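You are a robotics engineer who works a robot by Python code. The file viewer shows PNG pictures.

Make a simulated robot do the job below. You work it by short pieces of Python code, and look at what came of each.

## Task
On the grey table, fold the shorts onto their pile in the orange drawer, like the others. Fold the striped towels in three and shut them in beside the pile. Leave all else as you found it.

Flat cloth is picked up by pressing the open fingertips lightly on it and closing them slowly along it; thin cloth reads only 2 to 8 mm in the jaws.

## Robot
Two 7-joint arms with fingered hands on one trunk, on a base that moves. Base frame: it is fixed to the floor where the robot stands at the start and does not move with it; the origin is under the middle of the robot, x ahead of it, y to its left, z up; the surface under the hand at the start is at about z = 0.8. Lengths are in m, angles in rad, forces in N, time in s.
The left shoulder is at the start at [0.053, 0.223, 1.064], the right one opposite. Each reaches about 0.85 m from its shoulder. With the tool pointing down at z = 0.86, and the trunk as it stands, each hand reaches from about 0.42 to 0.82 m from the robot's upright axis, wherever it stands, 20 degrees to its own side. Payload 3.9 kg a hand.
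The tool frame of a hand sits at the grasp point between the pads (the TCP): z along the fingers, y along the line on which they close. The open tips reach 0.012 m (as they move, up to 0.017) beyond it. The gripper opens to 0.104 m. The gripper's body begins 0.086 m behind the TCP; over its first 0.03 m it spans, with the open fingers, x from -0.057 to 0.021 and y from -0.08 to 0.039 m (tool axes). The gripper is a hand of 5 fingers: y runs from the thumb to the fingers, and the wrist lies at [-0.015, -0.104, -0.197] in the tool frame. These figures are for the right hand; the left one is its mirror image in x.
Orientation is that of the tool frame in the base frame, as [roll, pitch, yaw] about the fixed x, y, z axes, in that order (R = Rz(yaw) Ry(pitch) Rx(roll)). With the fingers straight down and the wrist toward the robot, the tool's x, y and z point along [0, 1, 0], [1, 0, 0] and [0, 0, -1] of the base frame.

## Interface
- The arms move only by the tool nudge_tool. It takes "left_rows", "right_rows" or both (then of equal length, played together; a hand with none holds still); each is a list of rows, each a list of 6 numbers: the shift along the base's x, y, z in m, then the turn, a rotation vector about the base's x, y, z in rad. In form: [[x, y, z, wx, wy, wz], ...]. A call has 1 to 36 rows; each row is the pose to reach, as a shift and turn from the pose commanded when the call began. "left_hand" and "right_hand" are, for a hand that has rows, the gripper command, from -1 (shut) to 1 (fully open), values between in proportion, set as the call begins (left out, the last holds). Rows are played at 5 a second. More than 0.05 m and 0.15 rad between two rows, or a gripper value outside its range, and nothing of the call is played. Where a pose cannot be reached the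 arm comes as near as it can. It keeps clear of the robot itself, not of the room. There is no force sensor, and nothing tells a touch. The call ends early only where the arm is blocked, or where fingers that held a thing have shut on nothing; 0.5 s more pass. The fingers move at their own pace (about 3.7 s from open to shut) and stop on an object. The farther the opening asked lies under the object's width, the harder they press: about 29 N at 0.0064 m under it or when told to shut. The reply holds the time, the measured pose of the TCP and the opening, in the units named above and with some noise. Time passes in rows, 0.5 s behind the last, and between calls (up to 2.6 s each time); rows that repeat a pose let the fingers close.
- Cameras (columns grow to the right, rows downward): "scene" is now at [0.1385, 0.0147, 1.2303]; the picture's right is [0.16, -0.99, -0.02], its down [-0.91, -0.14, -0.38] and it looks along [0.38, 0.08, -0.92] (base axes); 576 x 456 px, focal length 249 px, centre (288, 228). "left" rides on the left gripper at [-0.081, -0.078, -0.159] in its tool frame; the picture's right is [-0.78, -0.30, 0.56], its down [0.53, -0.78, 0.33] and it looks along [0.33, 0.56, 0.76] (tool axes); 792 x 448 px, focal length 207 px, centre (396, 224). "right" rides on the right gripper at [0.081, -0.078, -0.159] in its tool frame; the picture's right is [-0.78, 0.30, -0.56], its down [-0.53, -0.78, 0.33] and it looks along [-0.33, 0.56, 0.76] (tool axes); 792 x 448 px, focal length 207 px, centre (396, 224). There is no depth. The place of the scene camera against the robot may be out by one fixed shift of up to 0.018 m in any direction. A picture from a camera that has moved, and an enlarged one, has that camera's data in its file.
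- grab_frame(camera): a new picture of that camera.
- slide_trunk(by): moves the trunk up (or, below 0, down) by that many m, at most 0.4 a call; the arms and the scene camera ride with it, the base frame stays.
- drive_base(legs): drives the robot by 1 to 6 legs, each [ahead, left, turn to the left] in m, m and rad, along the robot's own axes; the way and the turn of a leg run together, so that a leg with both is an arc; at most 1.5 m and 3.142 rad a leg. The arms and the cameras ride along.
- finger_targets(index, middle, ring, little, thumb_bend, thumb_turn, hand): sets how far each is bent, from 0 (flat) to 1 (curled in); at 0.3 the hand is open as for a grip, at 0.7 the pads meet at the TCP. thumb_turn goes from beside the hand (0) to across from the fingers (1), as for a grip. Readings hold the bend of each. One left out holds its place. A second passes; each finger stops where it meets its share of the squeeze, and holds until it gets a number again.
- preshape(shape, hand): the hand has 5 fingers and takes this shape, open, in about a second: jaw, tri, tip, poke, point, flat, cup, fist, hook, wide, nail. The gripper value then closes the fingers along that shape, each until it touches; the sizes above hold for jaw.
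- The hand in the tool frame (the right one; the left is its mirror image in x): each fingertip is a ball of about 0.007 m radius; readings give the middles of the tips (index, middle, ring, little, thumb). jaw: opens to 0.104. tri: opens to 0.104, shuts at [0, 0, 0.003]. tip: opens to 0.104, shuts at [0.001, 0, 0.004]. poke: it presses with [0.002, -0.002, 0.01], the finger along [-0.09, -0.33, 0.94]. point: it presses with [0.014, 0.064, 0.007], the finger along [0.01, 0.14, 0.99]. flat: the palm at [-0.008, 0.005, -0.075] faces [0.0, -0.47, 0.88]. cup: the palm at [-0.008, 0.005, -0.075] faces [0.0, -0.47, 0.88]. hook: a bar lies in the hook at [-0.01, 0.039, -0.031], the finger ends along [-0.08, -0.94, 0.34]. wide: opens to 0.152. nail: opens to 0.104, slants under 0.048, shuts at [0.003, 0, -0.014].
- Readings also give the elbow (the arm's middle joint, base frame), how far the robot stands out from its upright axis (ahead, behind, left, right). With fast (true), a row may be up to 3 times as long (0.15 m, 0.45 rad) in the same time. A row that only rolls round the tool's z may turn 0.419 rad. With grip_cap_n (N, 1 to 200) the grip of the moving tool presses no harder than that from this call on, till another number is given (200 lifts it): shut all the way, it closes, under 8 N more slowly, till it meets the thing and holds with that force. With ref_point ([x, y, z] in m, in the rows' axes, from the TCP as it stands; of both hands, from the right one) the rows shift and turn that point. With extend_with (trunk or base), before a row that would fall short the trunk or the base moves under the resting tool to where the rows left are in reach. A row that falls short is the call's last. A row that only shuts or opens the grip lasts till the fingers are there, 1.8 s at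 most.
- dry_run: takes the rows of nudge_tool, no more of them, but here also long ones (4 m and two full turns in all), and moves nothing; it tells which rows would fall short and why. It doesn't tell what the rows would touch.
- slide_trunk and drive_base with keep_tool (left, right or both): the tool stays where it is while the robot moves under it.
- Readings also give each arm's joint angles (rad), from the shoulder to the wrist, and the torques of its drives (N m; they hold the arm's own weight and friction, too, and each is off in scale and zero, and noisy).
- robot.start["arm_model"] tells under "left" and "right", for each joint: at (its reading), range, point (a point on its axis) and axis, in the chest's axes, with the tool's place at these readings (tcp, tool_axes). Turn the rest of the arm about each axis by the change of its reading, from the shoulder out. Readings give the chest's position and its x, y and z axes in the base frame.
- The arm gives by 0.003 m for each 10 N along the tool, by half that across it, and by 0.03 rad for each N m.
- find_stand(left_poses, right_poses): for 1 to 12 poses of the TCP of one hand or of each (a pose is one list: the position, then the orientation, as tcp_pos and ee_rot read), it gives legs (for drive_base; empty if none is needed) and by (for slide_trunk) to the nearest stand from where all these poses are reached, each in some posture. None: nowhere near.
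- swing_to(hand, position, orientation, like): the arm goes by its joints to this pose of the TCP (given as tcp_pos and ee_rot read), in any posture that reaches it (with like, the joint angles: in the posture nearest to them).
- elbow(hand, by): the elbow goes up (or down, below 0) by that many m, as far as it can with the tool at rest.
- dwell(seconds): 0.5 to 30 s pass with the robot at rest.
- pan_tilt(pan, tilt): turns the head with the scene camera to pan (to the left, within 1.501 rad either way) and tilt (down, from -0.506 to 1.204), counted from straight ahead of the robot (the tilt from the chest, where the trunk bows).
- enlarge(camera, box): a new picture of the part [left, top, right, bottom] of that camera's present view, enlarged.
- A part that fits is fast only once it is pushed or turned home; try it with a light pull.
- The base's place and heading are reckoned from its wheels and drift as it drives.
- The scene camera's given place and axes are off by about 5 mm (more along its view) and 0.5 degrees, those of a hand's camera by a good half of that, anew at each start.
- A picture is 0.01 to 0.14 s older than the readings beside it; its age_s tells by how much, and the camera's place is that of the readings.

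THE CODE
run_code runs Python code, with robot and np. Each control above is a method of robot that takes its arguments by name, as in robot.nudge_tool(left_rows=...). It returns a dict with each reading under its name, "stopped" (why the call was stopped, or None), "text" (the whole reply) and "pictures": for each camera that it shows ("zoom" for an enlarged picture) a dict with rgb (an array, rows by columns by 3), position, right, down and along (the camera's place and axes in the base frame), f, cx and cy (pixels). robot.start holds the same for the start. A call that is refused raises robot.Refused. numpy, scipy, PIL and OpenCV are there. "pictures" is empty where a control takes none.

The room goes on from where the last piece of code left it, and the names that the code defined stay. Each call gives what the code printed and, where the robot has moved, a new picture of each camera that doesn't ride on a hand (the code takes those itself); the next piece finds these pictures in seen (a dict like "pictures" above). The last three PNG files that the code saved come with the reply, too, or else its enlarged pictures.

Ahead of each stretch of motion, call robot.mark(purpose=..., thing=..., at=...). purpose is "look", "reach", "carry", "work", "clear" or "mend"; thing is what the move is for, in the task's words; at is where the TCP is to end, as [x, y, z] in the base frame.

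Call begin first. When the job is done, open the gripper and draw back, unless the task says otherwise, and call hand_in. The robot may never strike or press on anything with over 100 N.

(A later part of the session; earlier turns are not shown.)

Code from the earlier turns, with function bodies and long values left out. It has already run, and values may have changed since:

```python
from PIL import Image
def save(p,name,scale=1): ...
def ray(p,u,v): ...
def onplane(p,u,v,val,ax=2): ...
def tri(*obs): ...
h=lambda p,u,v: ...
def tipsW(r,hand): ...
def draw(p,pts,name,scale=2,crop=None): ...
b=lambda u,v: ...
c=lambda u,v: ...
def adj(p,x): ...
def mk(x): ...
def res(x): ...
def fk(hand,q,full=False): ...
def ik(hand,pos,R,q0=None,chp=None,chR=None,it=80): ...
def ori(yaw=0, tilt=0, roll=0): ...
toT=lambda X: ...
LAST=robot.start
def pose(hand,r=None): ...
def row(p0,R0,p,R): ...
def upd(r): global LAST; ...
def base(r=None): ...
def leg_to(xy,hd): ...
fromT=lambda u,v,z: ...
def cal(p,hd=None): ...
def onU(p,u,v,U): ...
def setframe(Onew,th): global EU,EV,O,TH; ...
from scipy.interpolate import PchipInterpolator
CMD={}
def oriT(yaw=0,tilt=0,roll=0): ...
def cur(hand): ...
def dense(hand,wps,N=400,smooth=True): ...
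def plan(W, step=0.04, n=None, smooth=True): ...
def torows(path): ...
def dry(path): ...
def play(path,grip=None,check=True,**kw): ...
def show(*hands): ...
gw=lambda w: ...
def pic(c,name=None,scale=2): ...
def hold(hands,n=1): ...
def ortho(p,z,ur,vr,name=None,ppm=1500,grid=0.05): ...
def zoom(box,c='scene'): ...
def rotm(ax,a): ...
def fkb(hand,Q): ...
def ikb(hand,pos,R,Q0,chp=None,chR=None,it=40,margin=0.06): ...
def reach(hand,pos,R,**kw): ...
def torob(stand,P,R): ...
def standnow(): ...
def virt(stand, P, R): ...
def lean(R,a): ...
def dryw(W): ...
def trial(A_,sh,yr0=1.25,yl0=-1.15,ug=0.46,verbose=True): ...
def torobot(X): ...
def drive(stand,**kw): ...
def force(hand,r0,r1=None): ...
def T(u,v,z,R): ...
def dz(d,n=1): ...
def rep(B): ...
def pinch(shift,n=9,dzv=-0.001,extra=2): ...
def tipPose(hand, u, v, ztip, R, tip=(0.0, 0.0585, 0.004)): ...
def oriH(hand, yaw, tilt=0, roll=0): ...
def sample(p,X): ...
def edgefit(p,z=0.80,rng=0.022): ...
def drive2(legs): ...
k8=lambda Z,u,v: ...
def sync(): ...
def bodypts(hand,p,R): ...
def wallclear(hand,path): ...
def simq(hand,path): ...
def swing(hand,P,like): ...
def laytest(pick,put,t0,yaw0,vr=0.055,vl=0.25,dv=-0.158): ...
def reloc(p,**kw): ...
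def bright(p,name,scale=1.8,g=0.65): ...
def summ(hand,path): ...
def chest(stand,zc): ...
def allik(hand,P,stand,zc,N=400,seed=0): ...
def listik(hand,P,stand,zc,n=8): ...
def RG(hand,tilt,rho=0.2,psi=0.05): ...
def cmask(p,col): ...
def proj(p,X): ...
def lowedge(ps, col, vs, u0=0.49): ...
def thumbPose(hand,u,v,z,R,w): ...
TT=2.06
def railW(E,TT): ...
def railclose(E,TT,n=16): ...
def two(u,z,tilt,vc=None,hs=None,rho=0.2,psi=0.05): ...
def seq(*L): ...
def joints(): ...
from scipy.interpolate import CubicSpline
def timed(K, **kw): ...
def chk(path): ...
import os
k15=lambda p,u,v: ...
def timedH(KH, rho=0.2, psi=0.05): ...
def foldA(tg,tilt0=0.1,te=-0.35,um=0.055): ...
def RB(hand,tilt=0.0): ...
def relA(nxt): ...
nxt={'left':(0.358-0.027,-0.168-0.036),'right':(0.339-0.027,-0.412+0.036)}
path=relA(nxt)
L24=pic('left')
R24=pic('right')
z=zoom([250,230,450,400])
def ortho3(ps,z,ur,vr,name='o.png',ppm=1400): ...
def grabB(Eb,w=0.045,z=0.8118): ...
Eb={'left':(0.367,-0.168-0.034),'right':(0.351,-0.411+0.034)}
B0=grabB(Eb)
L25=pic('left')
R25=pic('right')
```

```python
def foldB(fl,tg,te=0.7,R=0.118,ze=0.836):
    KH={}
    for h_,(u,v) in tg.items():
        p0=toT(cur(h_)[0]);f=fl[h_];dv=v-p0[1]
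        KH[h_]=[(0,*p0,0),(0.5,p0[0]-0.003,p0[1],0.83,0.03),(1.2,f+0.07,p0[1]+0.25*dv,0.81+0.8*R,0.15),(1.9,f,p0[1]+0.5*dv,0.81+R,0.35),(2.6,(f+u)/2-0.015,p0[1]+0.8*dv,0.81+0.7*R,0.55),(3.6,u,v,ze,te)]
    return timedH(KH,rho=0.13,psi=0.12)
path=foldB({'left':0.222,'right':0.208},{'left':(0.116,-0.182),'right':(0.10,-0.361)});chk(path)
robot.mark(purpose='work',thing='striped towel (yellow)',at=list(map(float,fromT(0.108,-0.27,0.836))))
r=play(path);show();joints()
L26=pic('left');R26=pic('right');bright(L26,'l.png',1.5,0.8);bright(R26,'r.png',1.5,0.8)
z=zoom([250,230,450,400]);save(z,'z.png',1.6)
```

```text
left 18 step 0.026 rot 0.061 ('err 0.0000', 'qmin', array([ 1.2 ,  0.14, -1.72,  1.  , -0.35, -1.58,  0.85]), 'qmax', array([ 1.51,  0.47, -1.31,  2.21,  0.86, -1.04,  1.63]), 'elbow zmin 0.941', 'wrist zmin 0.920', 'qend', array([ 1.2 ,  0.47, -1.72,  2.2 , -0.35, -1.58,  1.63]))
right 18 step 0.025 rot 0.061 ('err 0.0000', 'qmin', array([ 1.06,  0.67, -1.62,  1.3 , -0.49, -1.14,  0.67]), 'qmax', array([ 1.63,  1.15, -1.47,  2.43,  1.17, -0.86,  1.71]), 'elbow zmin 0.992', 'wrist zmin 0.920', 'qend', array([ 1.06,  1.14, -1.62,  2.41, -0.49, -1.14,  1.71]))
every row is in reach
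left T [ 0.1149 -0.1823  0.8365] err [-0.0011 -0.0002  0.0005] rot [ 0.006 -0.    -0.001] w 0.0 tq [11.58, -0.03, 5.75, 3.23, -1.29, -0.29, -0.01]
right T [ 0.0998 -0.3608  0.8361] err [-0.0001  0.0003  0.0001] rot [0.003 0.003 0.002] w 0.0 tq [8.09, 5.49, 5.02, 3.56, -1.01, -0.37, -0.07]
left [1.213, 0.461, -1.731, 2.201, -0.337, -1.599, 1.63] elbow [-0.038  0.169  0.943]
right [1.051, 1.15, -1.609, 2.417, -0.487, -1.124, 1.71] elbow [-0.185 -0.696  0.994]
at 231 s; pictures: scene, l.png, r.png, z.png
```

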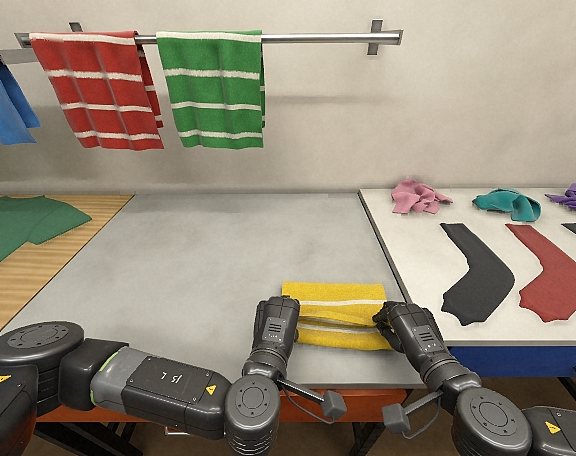

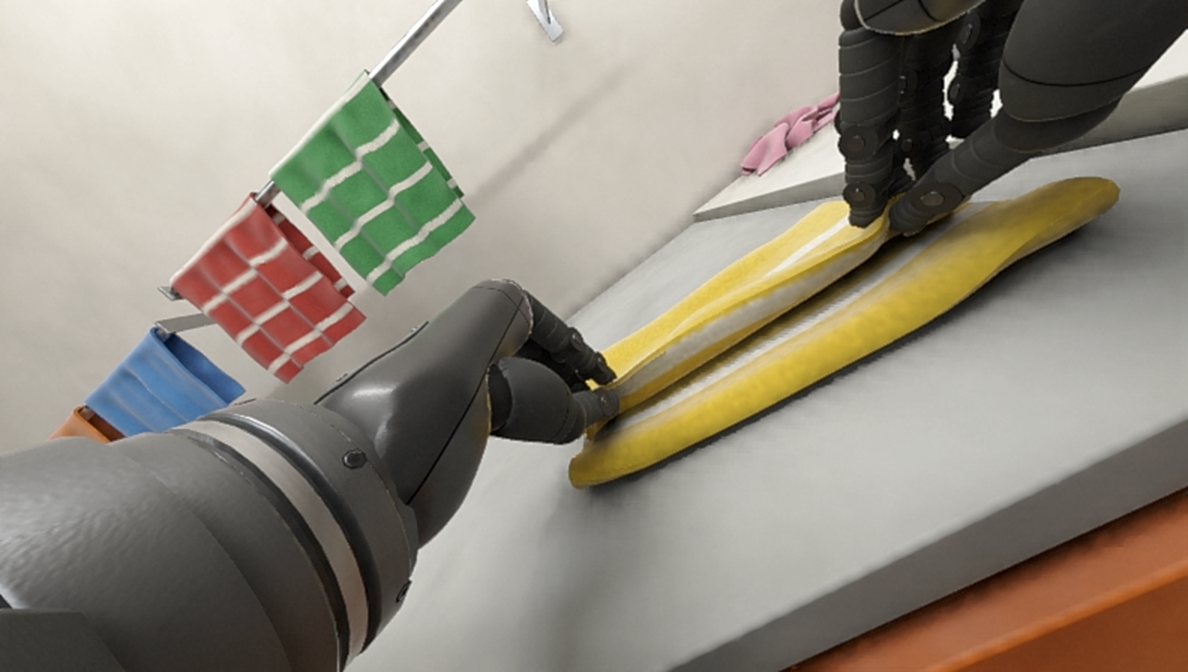

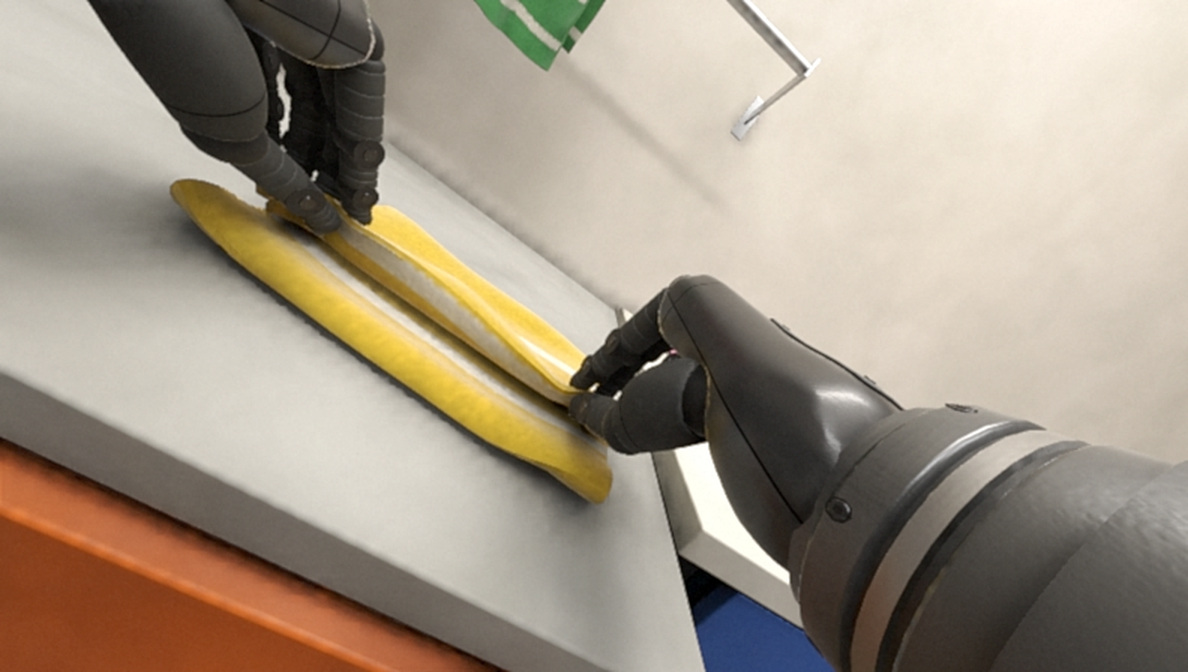

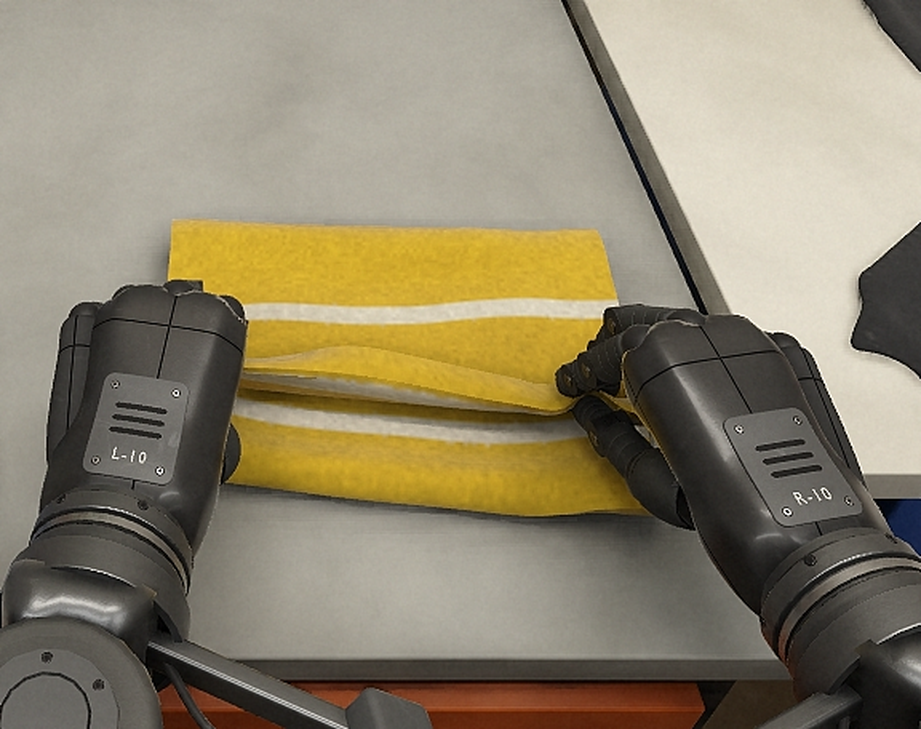

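```python
def relB(te=0.7,w=0.055):
    KH={}
    for h_ in ('left','right'):
        p0=toT(cur(h_)[0]);s=1 if h_=='left' else -1
        KH[h_]=[(0,*p0,te),(1.0,p0[0]-0.008,p0[1],p0[2]+0.008,te),(2.0,p0[0]-0.03,p0[1]+s*0.01,p0[2]+0.022,te+0.03)]
    return timedH(KH,rho=0.13,psi=0.12)
path=relB();chk(path)
robot.mark(purpose='clear',thing='striped towel (yellow)',at=list(map(float,fromT(0.08,-0.27,0.858))))
r=play(path,{'left':gw(0.055),'right':gw(0.055)});show()
L26=pic('left');R26=pic('right');bright(L26,'l.png',1.5,0.8);bright(R26,'r.png',1.5,0.8)
z=zoom([250,230,450,400]);save(z,'z.png',1.6)
```

```text
left 10 step 0.007 rot 0.008 ('err 0.0000', 'qmin', array([ 1.21,  0.46, -1.75,  2.2 , -0.38, -1.7 ,  1.61]), 'qmax', array([ 1.21,  0.48, -1.72,  2.32, -0.33, -1.59,  1.64]), 'elbow zmin 0.944', 'wrist zmin 0.921', 'qend', array([ 1.21,  0.48, -1.75,  2.32, -0.38, -1.7 ,  1.61]))
right 10 step 0.007 rot 0.008 ('err 0.0105', 'qmin', array([ 1.01,  1.14, -1.61,  2.41, -0.58, -1.16,  1.69]), 'qmax', array([ 1.06,  1.23, -1.61,  2.49, -0.47, -1.13,  1.73]), 'elbow zmin 0.991', 'wrist zmin 0.921', 'qend', array([ 1.01,  1.23, -1.61,  2.49, -0.58, -1.13,  1.73]))
right hand would fall short: row 9, 10 (row 9: joint 4 at its end (1 is at the shoulder); short by 0.007 m and 0.0 rad; the last pose is in reach with the trunk moved by 0.05 m; with extend_with the robot looks for a place from which the rows are in reach)
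right hand would fall short: row 9, 10 (row 9: joint 4 at its end (1 is at the shoulder); short by 0.007 m and 0.0 rad; the last pose is in reach with the trunk moved by 0.05 m; with extend_with the robot looks for a place from which the rows are in reach)
Traceback (most recent call last):
  File "code116", line 10, in <module>
    r=play(path,{'left':gw(0.055),'right':gw(0.055)});show()
  File "code17", line 43, in play
    if 'every row is in reach' not in t: print(t);raise RuntimeError('not in reach')
                                                  ^^^^^^^^^^^^^^^^^^^^^^^^^^^^^^^^^^
RuntimeError: not in reach
at 231 s; pictures: scene
```

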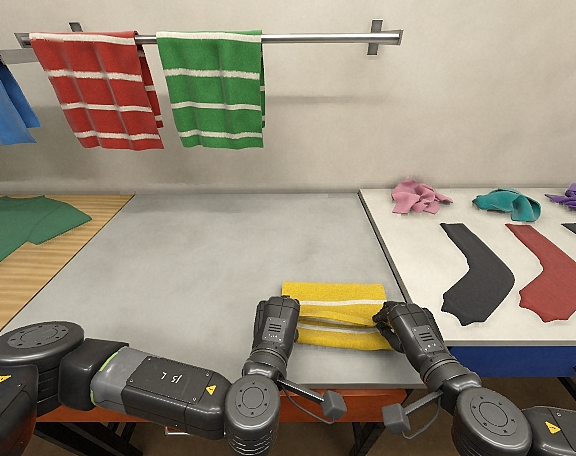

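```python
def relB(te=0.7,dt=0.22):
    KH={}
    for h_ in ('left','right'):
        p0=toT(cur(h_)[0]);s=1 if h_=='left' else -1
        KH[h_]=[(0,*p0,te),(1.0,p0[0]-0.008,p0[1],p0[2]+0.01,te+0.3*dt),(2.0,p0[0]-0.028,p0[1]+s*0.01,p0[2]+0.026,te+dt)]
    return timedH(KH,rho=0.13,psi=0.12)
path=relB();chk(path)
r=play(path,{'left':gw(0.055),'right':gw(0.055)});show()
L26=pic('left');R26=pic('right');bright(L26,'l.png',1.5,0.8);bright(R26,'r.png',1.5,0.8)
z=zoom([250,230,450,400]);save(z,'z.png',1.6)
```

```text
left 10 step 0.007 rot 0.041 ('err 0.0000', 'qmin', array([ 1.18,  0.46, -1.86,  2.2 , -0.66, -1.72,  1.63]), 'qmax', array([ 1.21,  0.47, -1.73,  2.27, -0.34, -1.59,  1.64]), 'elbow zmin 0.935', 'wrist zmin 0.901', 'qend', array([ 1.18,  0.47, -1.86,  2.27, -0.66, -1.72,  1.63]))
right 10 step 0.007 rot 0.041 ('err 0.0000', 'qmin', array([ 0.93,  1.14, -1.66,  2.41, -0.9 , -1.22,  1.7 ]), 'qmax', array([ 1.05,  1.2 , -1.61,  2.47, -0.49, -1.13,  1.81]), 'elbow zmin 0.989', 'wrist zmin 0.901', 'qend', array([ 0.93,  1.2 , -1.66,  2.47, -0.9 , -1.22,  1.81]))
every row is in reach
left T [ 0.0868 -0.1716  0.863 ] err [-0.0011  0.0005  0.001 ] rot [ 0.005 -0.005  0.   ] w 0.0554 tq [10.96, -0.22, 5.42, 3.8, -1.27, 0.01, 0.06]
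right T [ 0.0711 -0.3716  0.8625] err [-0.001  -0.0005  0.0005] rot [0.002 0.003 0.002] w 0.0554 tq [6.61, 6.65, 4.24, 4.63, -1.11, -0.24, 0.04]
at 234 s; pictures: scene, l.png, r.png, z.png
```

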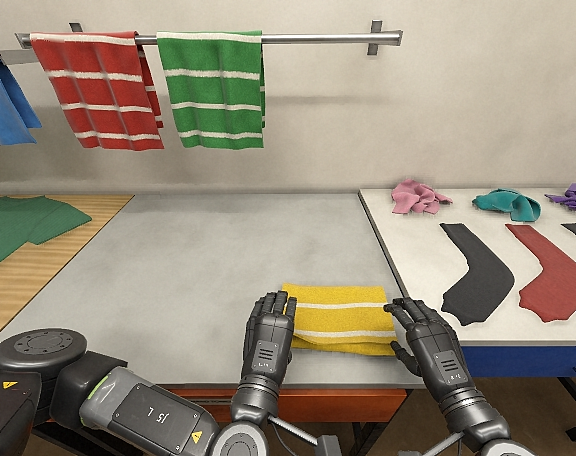

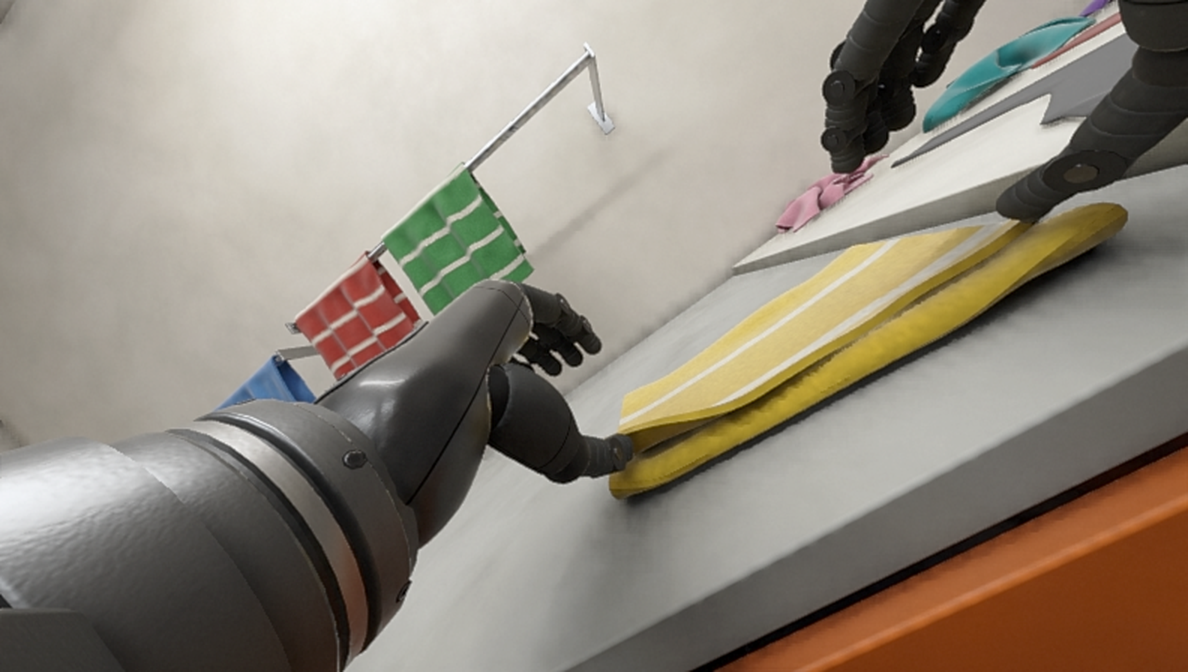

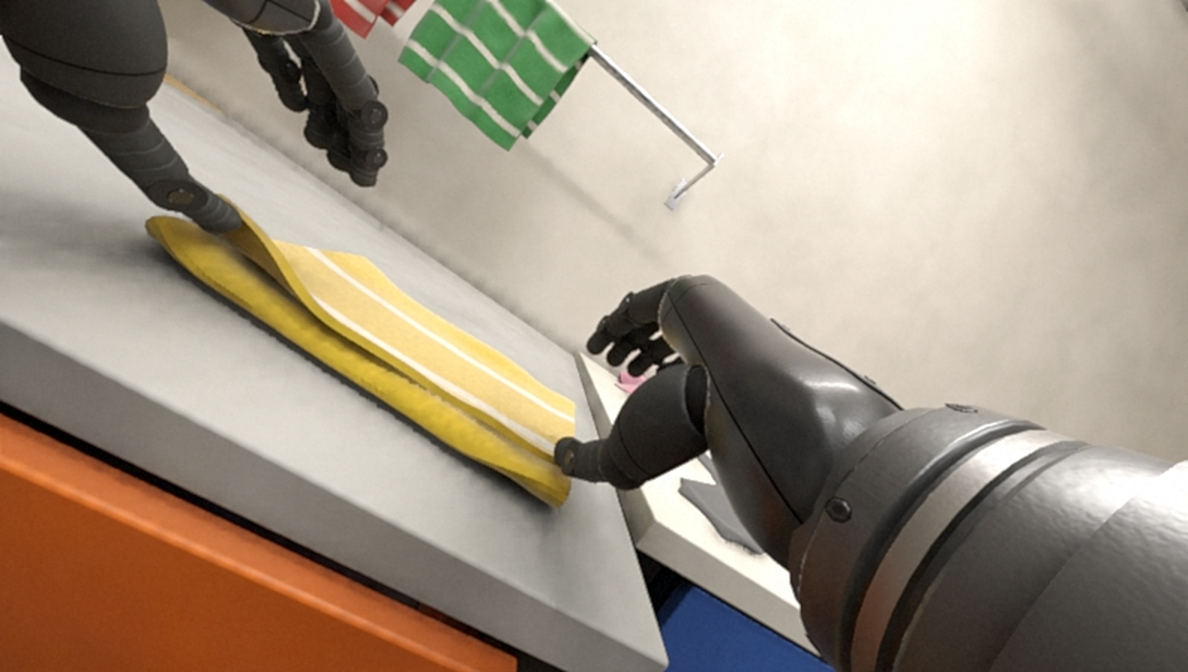

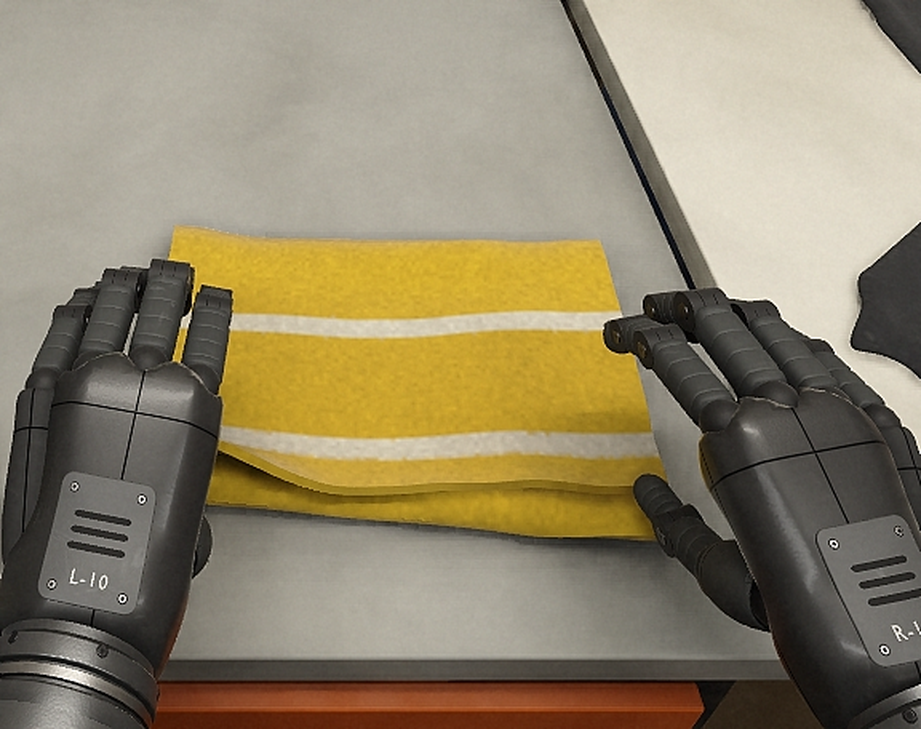

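```python
st=standnow();pl=toT(cur('left')[0]);pr=toT(cur('right')[0])
def approach(z=1.09,tilt=1.7,x=0.61,dy=0.0):
    st=standnow();return two(st[0]+x,z,tilt,vc=st[1]+dy,hs=0.088)
W={'left':[T(pl[0]-0.025,pl[1]+0.012,pl[2]+0.002,RG('left',0.95,0.13,0.12)),T(pl[0]-0.015,pl[1]+0.02,pl[2]+0.05,RG('left',1.1,0.15,0.1)),T(0.15,-0.115,0.99,RG('left',1.4)),approach()['left']],
   'right':[T(pr[0]-0.002,pr[1]-0.004,pr[2]+0.012,RG('right',1.0,0.13,0.12)),T(pr[0]+0.02,pr[1]+0.005,pr[2]+0.06,RG('right',1.15,0.15,0.1)),T(0.16,-0.32,0.99,RG('right',1.4)),approach()['right']]}
path=plan(W,step=0.028);chk(path)
```

```text
left 13 step 0.030 rot 0.075 ('err 0.0000', 'qmin', array([ 1.16,  0.49, -1.93,  1.84, -1.11, -1.79,  1.6 ]), 'qmax', array([ 1.57,  0.73, -1.81,  2.37, -0.75, -1.34,  2.13]), 'elbow zmin 0.930', 'wrist zmin 0.896', 'qend', array([ 1.57,  0.69, -1.81,  1.84, -1.11, -1.34,  2.13]))
right 13 step 0.030 rot 0.077 ('err 0.0000', 'qmin', array([ 0.89,  0.65, -1.65,  1.83, -1.24, -1.24,  1.85]), 'qmax', array([ 1.27,  1.22, -1.41,  2.46, -1.01, -1.11,  1.99]), 'elbow zmin 0.965', 'wrist zmin 0.896', 'qend', array([ 1.27,  0.65, -1.41,  1.83, -1.24, -1.11,  1.99]))
every row is in reach
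at 234 s; pictures: scene
```

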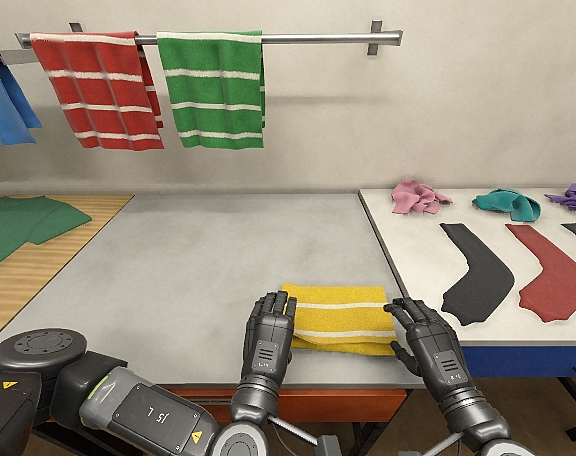

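```python
p1=plan({h_:w[:1] for h_,w in W.items()},n=2)
save_cmd=dict(CMD);CMD.update({h_:w[-1] for h_,w in p1.items()});p2=plan({h_:w[1:] for h_,w in W.items()},step=0.03);CMD.update(save_cmd)
path={h_:p1[h_]+p2[h_] for h_ in W}
robot.mark(purpose='reach',thing='striped towel (green)',at=list(map(float,fromT(0.49,0.013,1.085))))
r=play(path,{'left':gw(0.075),'right':gw(0.075)});joints()
S27=pic('scene');z=zoom([250,230,450,400]);save(z,'z.png',1.4);ZY=z
if min(LAST['left_elbow'][2],LAST['right_elbow'][2])>0.92:
    r=drive((-0.225,0.013,0));show()
    S28=pic('scene');L28=pic('left','l.png',1.5);R28=pic('right','r.png',1.5)
    lowedge([S28,L28,R28],'g',np.arange(0.12,-0.11,-0.015))
```

```text
left [1.468, 0.709, -1.663, 1.862, -1.154, -1.257, 2.068] elbow [-0.049  0.239  1.025]
right [1.271, 0.667, -1.414, 1.845, -1.243, -1.108, 1.99] elbow [-0.059 -0.592  0.978]
leg [0.126 0.189 0.002] stand [-0.2295  0.0039  0.008 ]
left T [0.3785 0.1005 1.0895] err [0. 0. 0.] rot [0. 0. 0.] w 0.0737 tq [14.37, 0.88, 7.33, 1.9, -0.75, -0.47, 0.03]
right T [ 0.3801 -0.0753  1.0894] err [0. 0. 0.] rot [0. 0. 0.] w 0.0753 tq [14.36, 2.32, 7.21, 1.81, -0.64, -0.44, 0.01]
v 0.120 [(0.489, 1.1055, 0.0005), (0.482, 1.1095, 0.0005)]
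v 0.105 [(0.484, 1.064, 0.0), (0.489, 1.062, 0.0)]
v 0.090 [(0.487, 1.0655, 0.0005), (0.494, 1.0625, 0.0)]
v 0.075 [(0.495, 1.067, 0.0005), (0.5, 1.065, 0.0)]
v 0.060 [(0.486, 1.068, 0.0), (0.489, 1.0665, 0.0005)]
v 0.045 [(0.477, 1.067, 0.0), (0.482, 1.065, 0.0005)]
v 0.030 [(0.474, 1.066, 0.0), (0.48, 1.0635, 0.0)]
v 0.015 [(0.476, 1.065, 0.0), (0.483, 1.062, 0.0)]
v 0.000 [(0.483, 1.062, 0.0), (0.49, 1.059, 0.0)]
v -0.015 [(0.481, 1.0605, 0.0005), (0.488, 1.0575, 0.0)]
v -0.030 [(0.481, 1.0605, 0.0), (0.487, 1.058, 0.0005)]
v -0.045 [(0.486, 1.0605, 0.0), (0.492, 1.0575, 0.0)]
v -0.060 [(0.492, 1.061, 0.0), (0.499, 1.058, 0.0005)]
v -0.075 [(0.492, 1.061, 0.0), (0.499, 1.058, 0.0)]
v -0.090 [(0.489, 1.062, 0.0005), (0.498, 1.0585, 0.0)]
v -0.105 [(0.53, 1.088, 0.016), (0.53, 1.088, 0.02)]
at 240 s; pictures: scene, z.png, l.png, r.png
```

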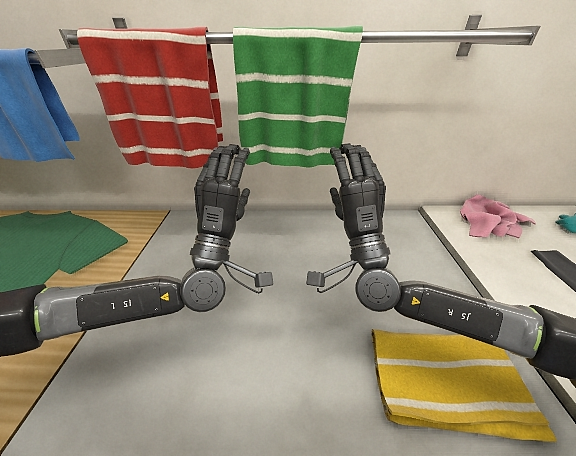

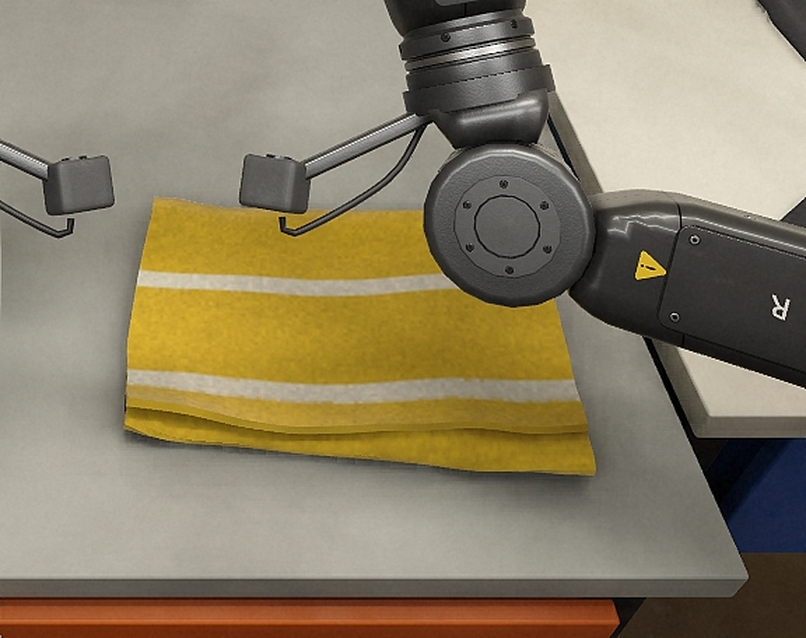

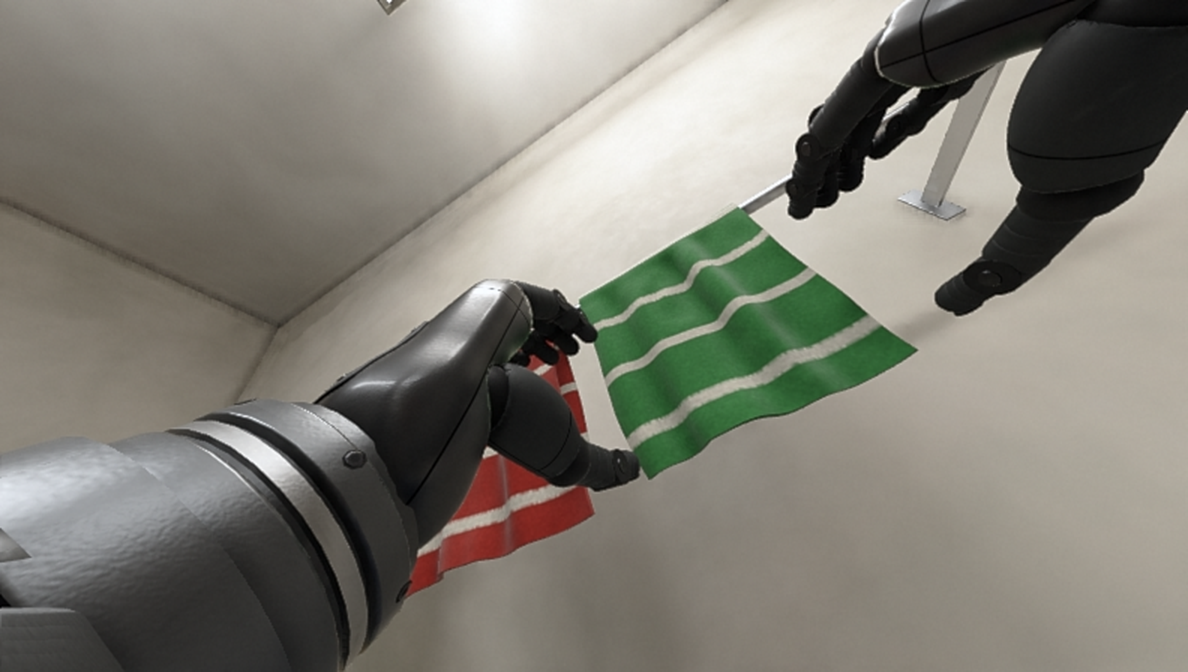

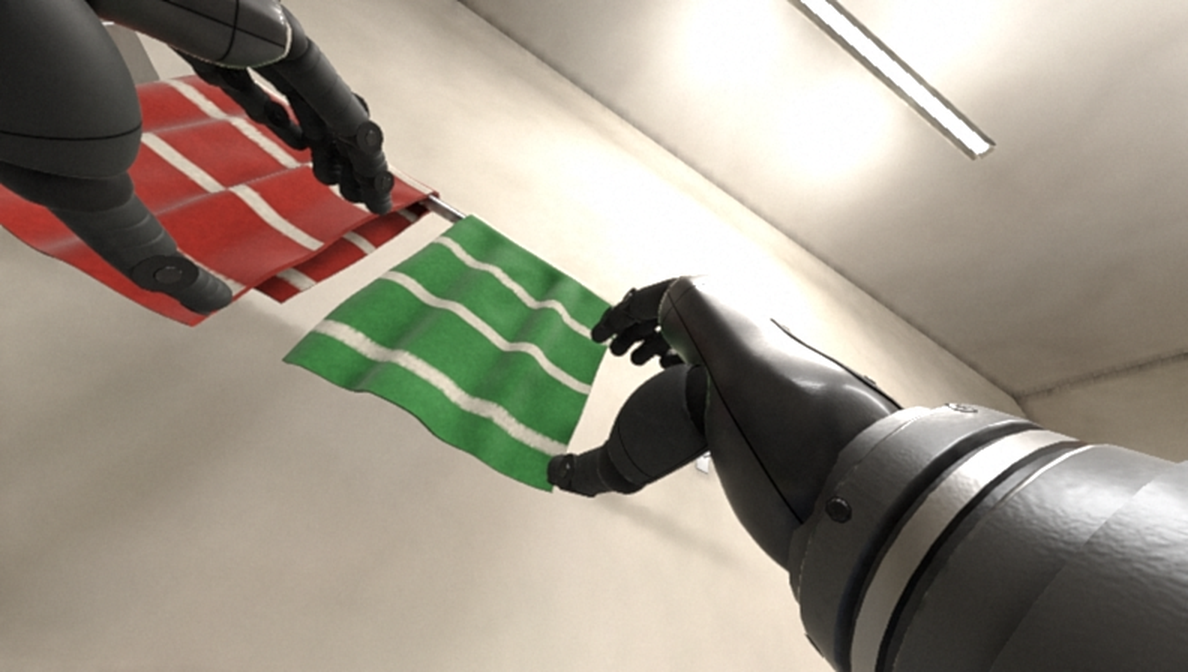

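```python
for nm,o in {'lc':[k15(L28,651,479),k15(R28,283,360)],'rc':[k15(L28,918,350),k15(R28,553,492)],'tl':[(S28,234,27),k15(R28,468,215)],'tr':[(S28,362,27),k15(L28,738,206)]}.items():
    X,e=tri(*o);print(nm,toT(X).round(4),e)
z=zoom([360,300,576,456]);ortho(z,0.812,(-0.02,0.28),(-0.46,-0.1),'o.png',ppm=2200)
```

```text
lc [0.4773 0.1123 1.0584] [0.0014, 0.0014]
rc [ 0.491  -0.1039  1.0612] [0.0021, 0.0021]
tl [0.4993 0.1186 1.3138] [0.0063, 0.0063]
tr [ 0.5036 -0.1188  1.3143] [0.0031, 0.0031]
at 240 s; pictures: o.png
```

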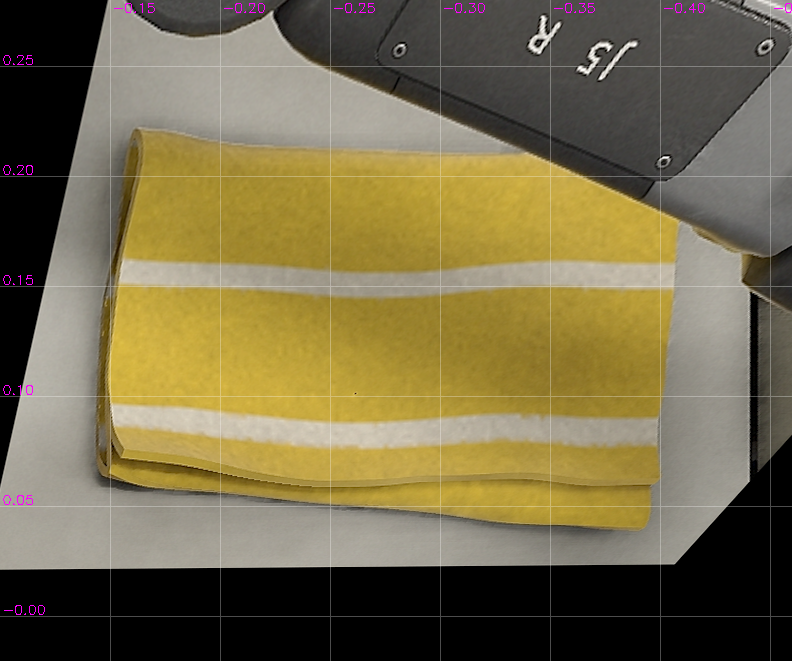

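```python
E={'left':(0.490,0.086,1.064),'right':(0.495,-0.078,1.060)}
W=railW(E,TT);path=plan(W,step=0.025);chk(path)
r=play(path);show();joints()
L18=pic('left');R18=pic('right');bright(L18,'l.png',1.3,0.8);bright(R18,'r.png',1.3,0.8)
```

```text
left 7 step 0.026 rot 0.073 ('err 0.0000', 'qmin', array([ 1.42,  0.26, -1.7 ,  0.84, -1.55, -1.42,  2.14]), 'qmax', array([ 1.44,  0.66, -1.68,  1.76, -1.26, -1.29,  2.67]), 'elbow zmin 1.000', 'wrist zmin 0.905', 'qend', array([ 1.44,  0.26, -1.7 ,  0.84, -1.55, -1.42,  2.67]))
right 7 step 0.026 rot 0.072 ('err 0.0000', 'qmin', array([ 1.26,  0.25, -1.49,  0.81, -1.74, -1.34,  2.08]), 'qmax', array([ 1.35,  0.63, -1.43,  1.74, -1.37, -1.14,  2.68]), 'elbow zmin 0.964', 'wrist zmin 0.901', 'qend', array([ 1.35,  0.25, -1.49,  0.81, -1.74, -1.34,  2.68]))
every row is in reach
left T [0.4929 0.0841 1.0865] err [-0.0004 -0.0002  0.0002] rot [ 0.002 -0.001  0.003] w 0.0737 tq [17.96, -0.04, 5.39, 0.33, -0.09, -0.35, 0.03]
right T [ 0.4977 -0.0757  1.0828] err [-0.0004  0.0007  0.0005] rot [0.002 0.001 0.004] w 0.0753 tq [18.16, 1.02, 5.11, 0.81, 0.0, -0.41, 0.03]
left [1.44, 0.267, -1.7, 0.869, -1.552, -1.417, 2.646] elbow [0.124 0.295 1.002]
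right [1.346, 0.26, -1.478, 0.836, -1.747, -1.332, 2.672] elbow [ 0.121 -0.284  0.978]
at 242 s; pictures: scene, l.png, r.png
```

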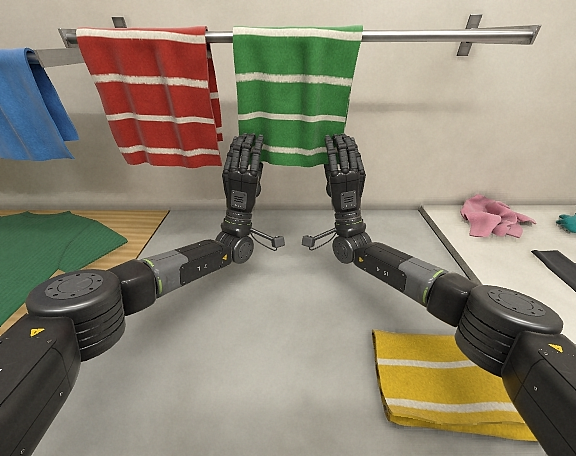

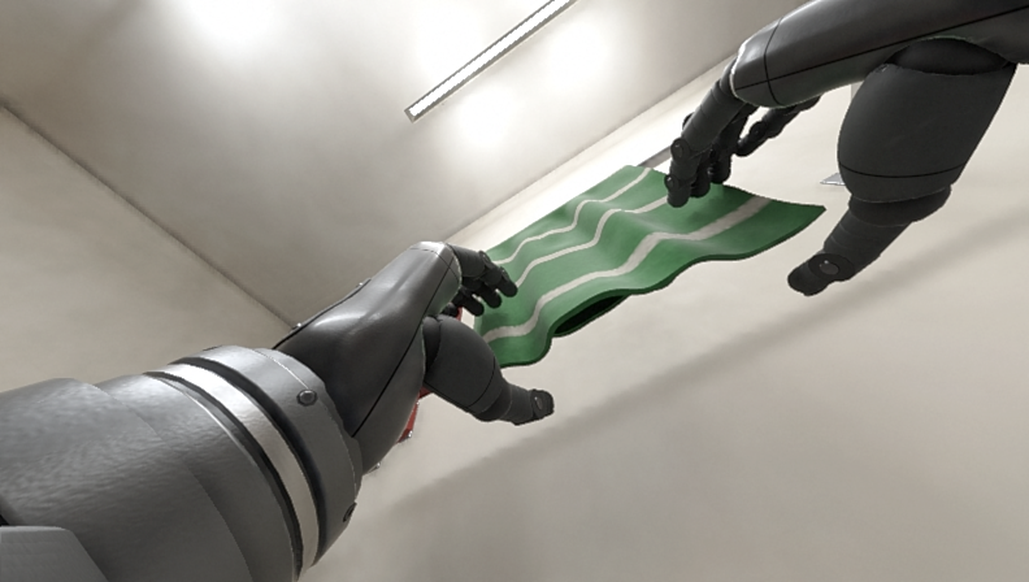

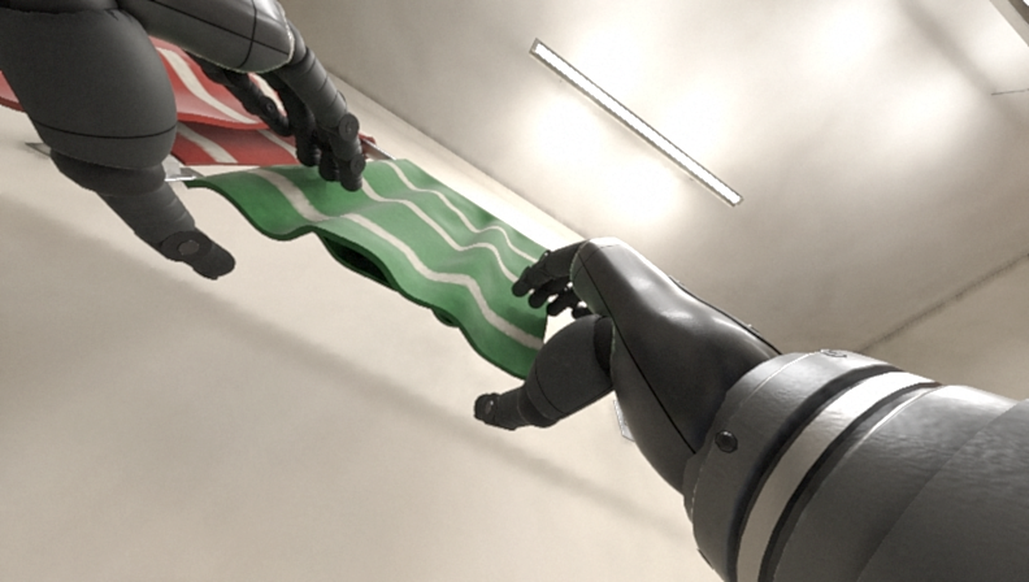

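```python
r=play(railclose(E,TT),{'left':-1,'right':-1});show()
L19=pic('left');R19=pic('right');bright(L19,'l.png',1.3,0.8);bright(R19,'r.png',1.3,0.8)
z=zoom([190,70,390,230]);save(z,'z.png',1.4)
```

```text
left T [0.4934 0.0863 1.0946] err [0.     0.0002 0.0005] rot [0.003 0.001 0.004] w 0.0 tq [18.56, 0.25, 5.37, 0.45, -0.2, -0.44, 0.08]
right T [ 0.4978 -0.0777  1.0908] err [-0.0005  0.0005  0.0007] rot [0.001 0.001 0.004] w 0.0 tq [18.49, 1.42, 5.08, 1.09, -0.12, -0.46, 0.03]
at 247 s; pictures: scene, l.png, r.png, z.png
```

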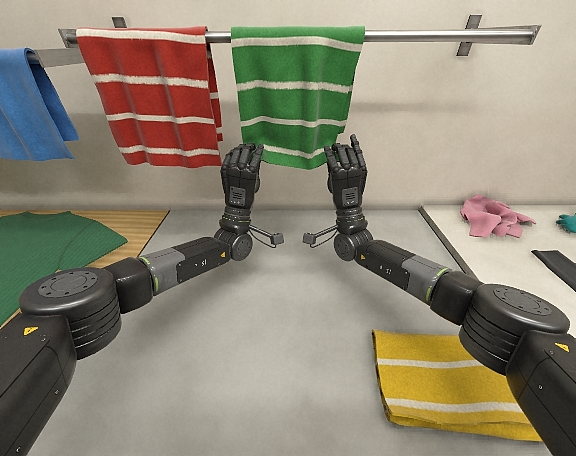

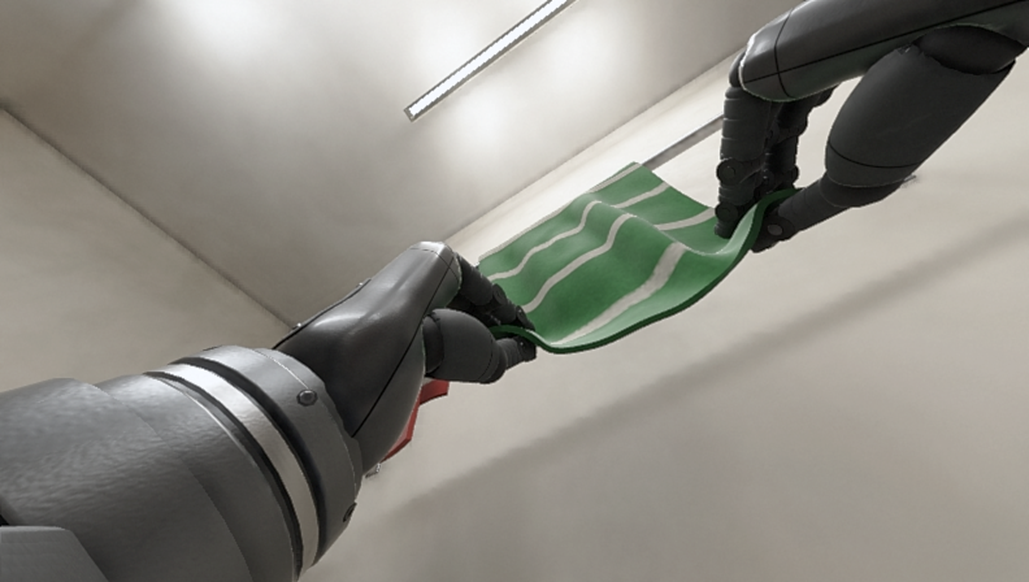

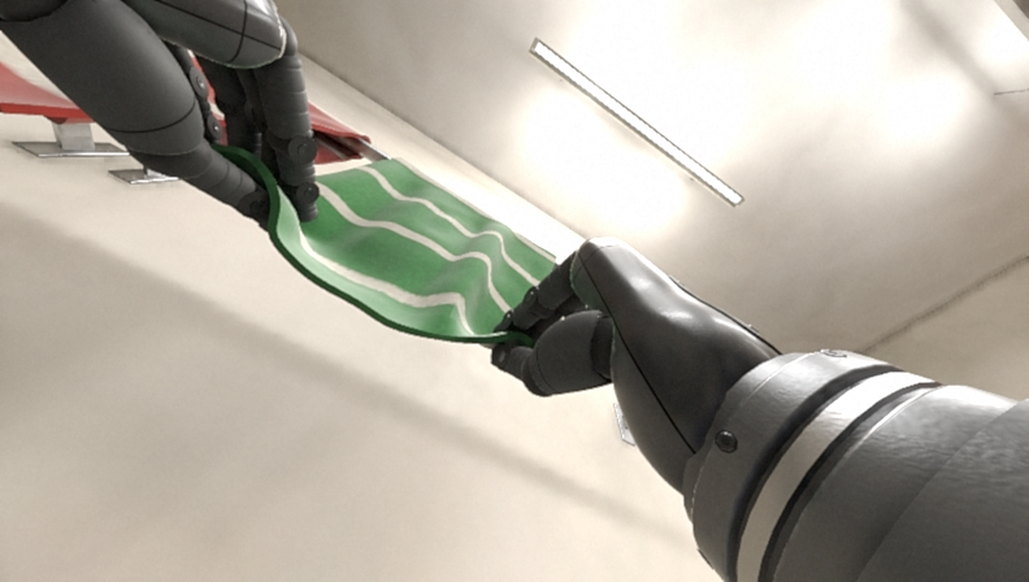

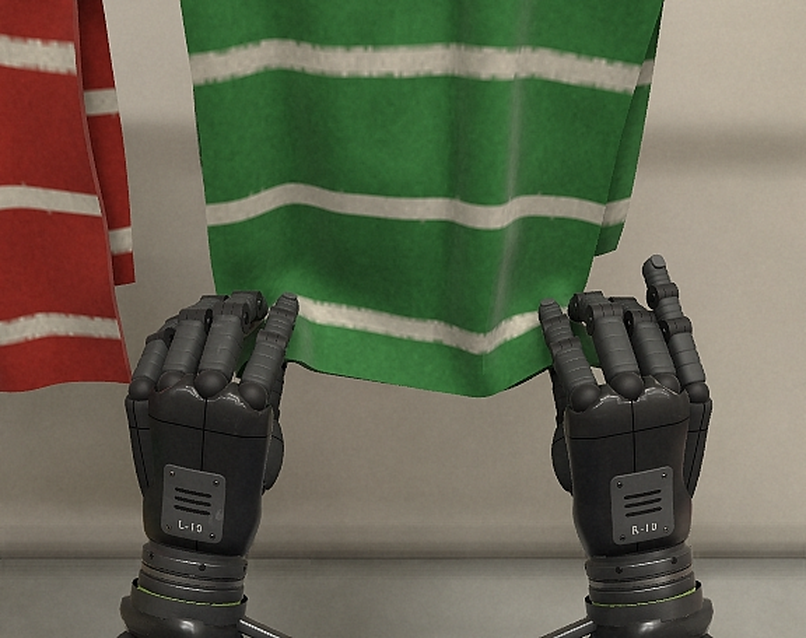

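```python
VC=0.008;HS=0.089
robot.mark(purpose='carry',thing='striped towel (green)',at=list(map(float,fromT(0.18,VC,1.48))))
r=drive2([[-0.125,0,0]])
S20=pic('scene');reloc(S20);show()
vc0=(toT(cur('left')[0])[1]+toT(cur('right')[0])[1])/2
path=plan(seq(two(0.28,1.22,1.65,vc=vc0,hs=0.086),two(0.19,1.47,1.1)),step=0.035)
r=play(path);show();joints()
L19=pic('left');bright(L19,'l.png',1.4,0.8)
```

```text
stand [-0.3493  0.0001  0.003 ]
front n 39 du -0.0018 slope -0.0023 left 3 -0.0009 right 6 -0.0068
stand [-0.3476  0.0017  0.0007]
left T [0.3746 0.0862 1.0942] err [0. 0. 0.] rot [0. 0. 0.] w 0.0 tq [18.23, -0.2, 5.48, 0.94, -0.22, -0.48, 0.0]
right T [ 0.3788 -0.0782  1.0902] err [0. 0. 0.] rot [0. 0. 0.] w 0.0 tq [18.73, 0.64, 4.86, 1.43, -0.13, -0.59, 0.0]
left T [0.1899 0.0968 1.4703] err [-0.0001 -0.0002  0.0003] rot [0.001 0.001 0.001] w 0.0 tq [11.8, -1.21, 5.37, -2.68, -1.17, 0.52, 0.09]
right T [ 0.1901 -0.0806  1.4706] err [0.0002 0.0004 0.0006] rot [-0.001  0.     0.002] w 0.0 tq [12.44, 0.63, 5.18, -2.52, -1.03, 0.67, 0.09]
left [2.482, 0.574, -1.333, 1.555, 0.881, -1.093, 1.052] elbow [-0.107  0.389  1.29 ]
right [2.309, 0.501, -1.068, 1.553, 0.754, -1.234, 0.934] elbow [-0.065 -0.361  1.263]
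at 253 s; pictures: scene, l.png
```

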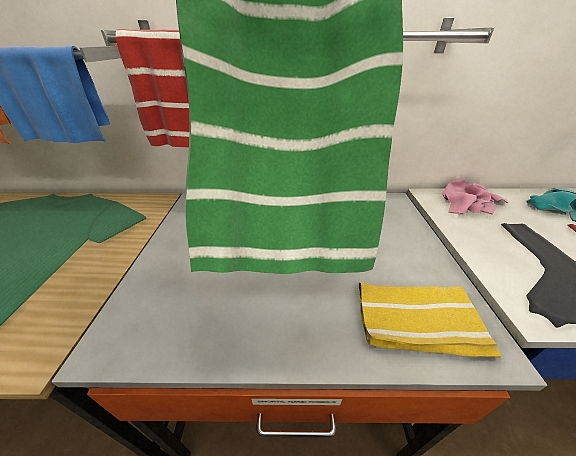

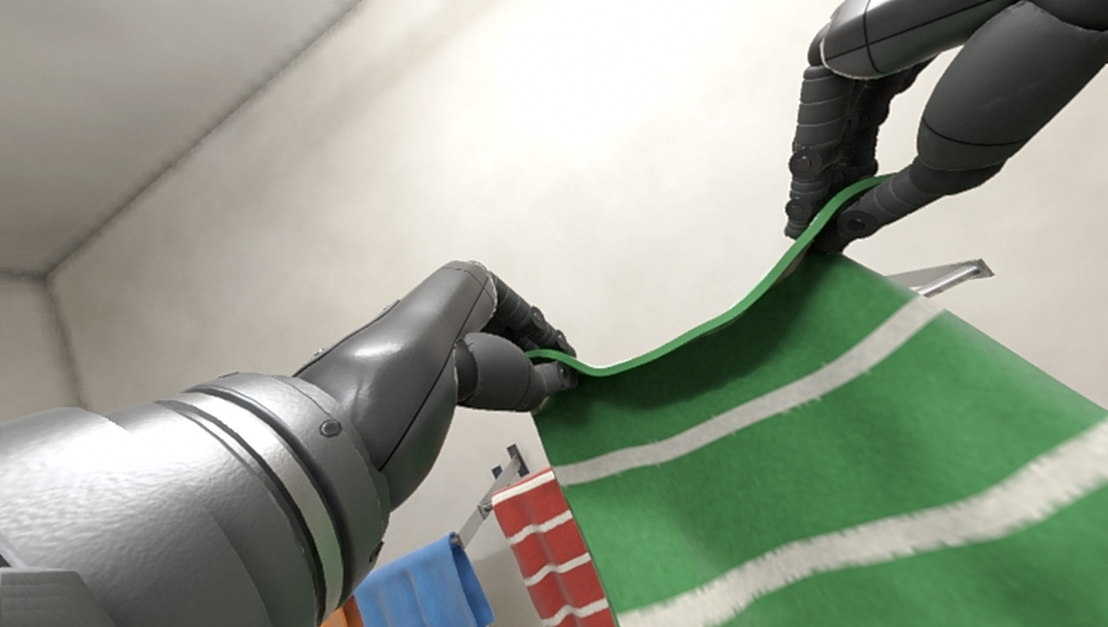

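```python
def layP(vc,hs0,hs1,u0=0.19,z0=1.47):
    K=np.array([(0,u0,z0,1.1,hs0),(2.3,0.395,1.30,1.0,hs1),(3.1,0.335,1.228,0.9,hs1),(3.8,0.245,1.175,0.65,hs1),(4.5,0.16,1.11,0.38,hs1),(5.8,0.085,0.99,0.1,hs1)])
    cs=CubicSpline(K[:,0],K[:,1:4],bc_type='clamped');v0=(toT(cur('left')[0])[1]+toT(cur('right')[0])[1])/2
    return seq(*[two(*cs(t),vc=np.interp(t,[0,2],[v0,vc]),hs=np.interp(t,K[:,0],K[:,4])) for t in np.arange(1,30)/5])
VC=0.013;path=layP(VC,0.089,0.092);chk(path);print(np.array([toT(a[0])[[0,2]] for a in path['left']]).round(3).tolist())
R21=pic('right','r.png',1.3)
```

```text
left 29 step 0.032 rot 0.081 ('err 0.0000', 'qmin', array([ 1.95,  0.45, -1.51,  1.19,  0.54, -1.37,  1.05]), 'qmax', array([ 2.47,  0.87, -1.34,  2.32,  1.16, -0.67,  1.53]), 'elbow zmin 1.143', 'wrist zmin 1.169', 'qend', array([ 1.95,  0.87, -1.51,  2.32,  1.14, -1.36,  1.53]))
right 29 step 0.032 rot 0.081 ('err 0.0000', 'qmin', array([ 1.67,  0.38, -1.21,  1.18,  0.46, -1.6 ,  0.92]), 'qmax', array([ 2.3 ,  0.75, -1.08,  2.31,  1.06, -0.78,  1.49]), 'elbow zmin 1.085', 'wrist zmin 1.169', 'qend', array([ 1.67,  0.75, -1.21,  2.31,  1.06, -1.6 ,  1.49]))
every row is in reach
[[0.194, 1.468], [0.207, 1.462], [0.225, 1.453], [0.248, 1.441], [0.274, 1.426], [0.301, 1.409], [0.327, 1.391], [0.351, 1.371], [0.372, 1.351], [0.387, 1.33], [0.394, 1.31], [0.393, 1.29], [0.384, 1.271], [0.368, 1.253], [0.347, 1.236], [0.323, 1.22], [0.298, 1.205], [0.271, 1.19], [0.245, 1.175], [0.219, 1.159], [0.194, 1.141], [0.171, 1.121], [0.15, 1.098], [0.131, 1.074], [0.115, 1.049], [0.102, 1.026], [0.093, 1.007], [0.087, 0.995], [0.085, 0.99]]
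at 255 s; pictures: scene, r.png
```

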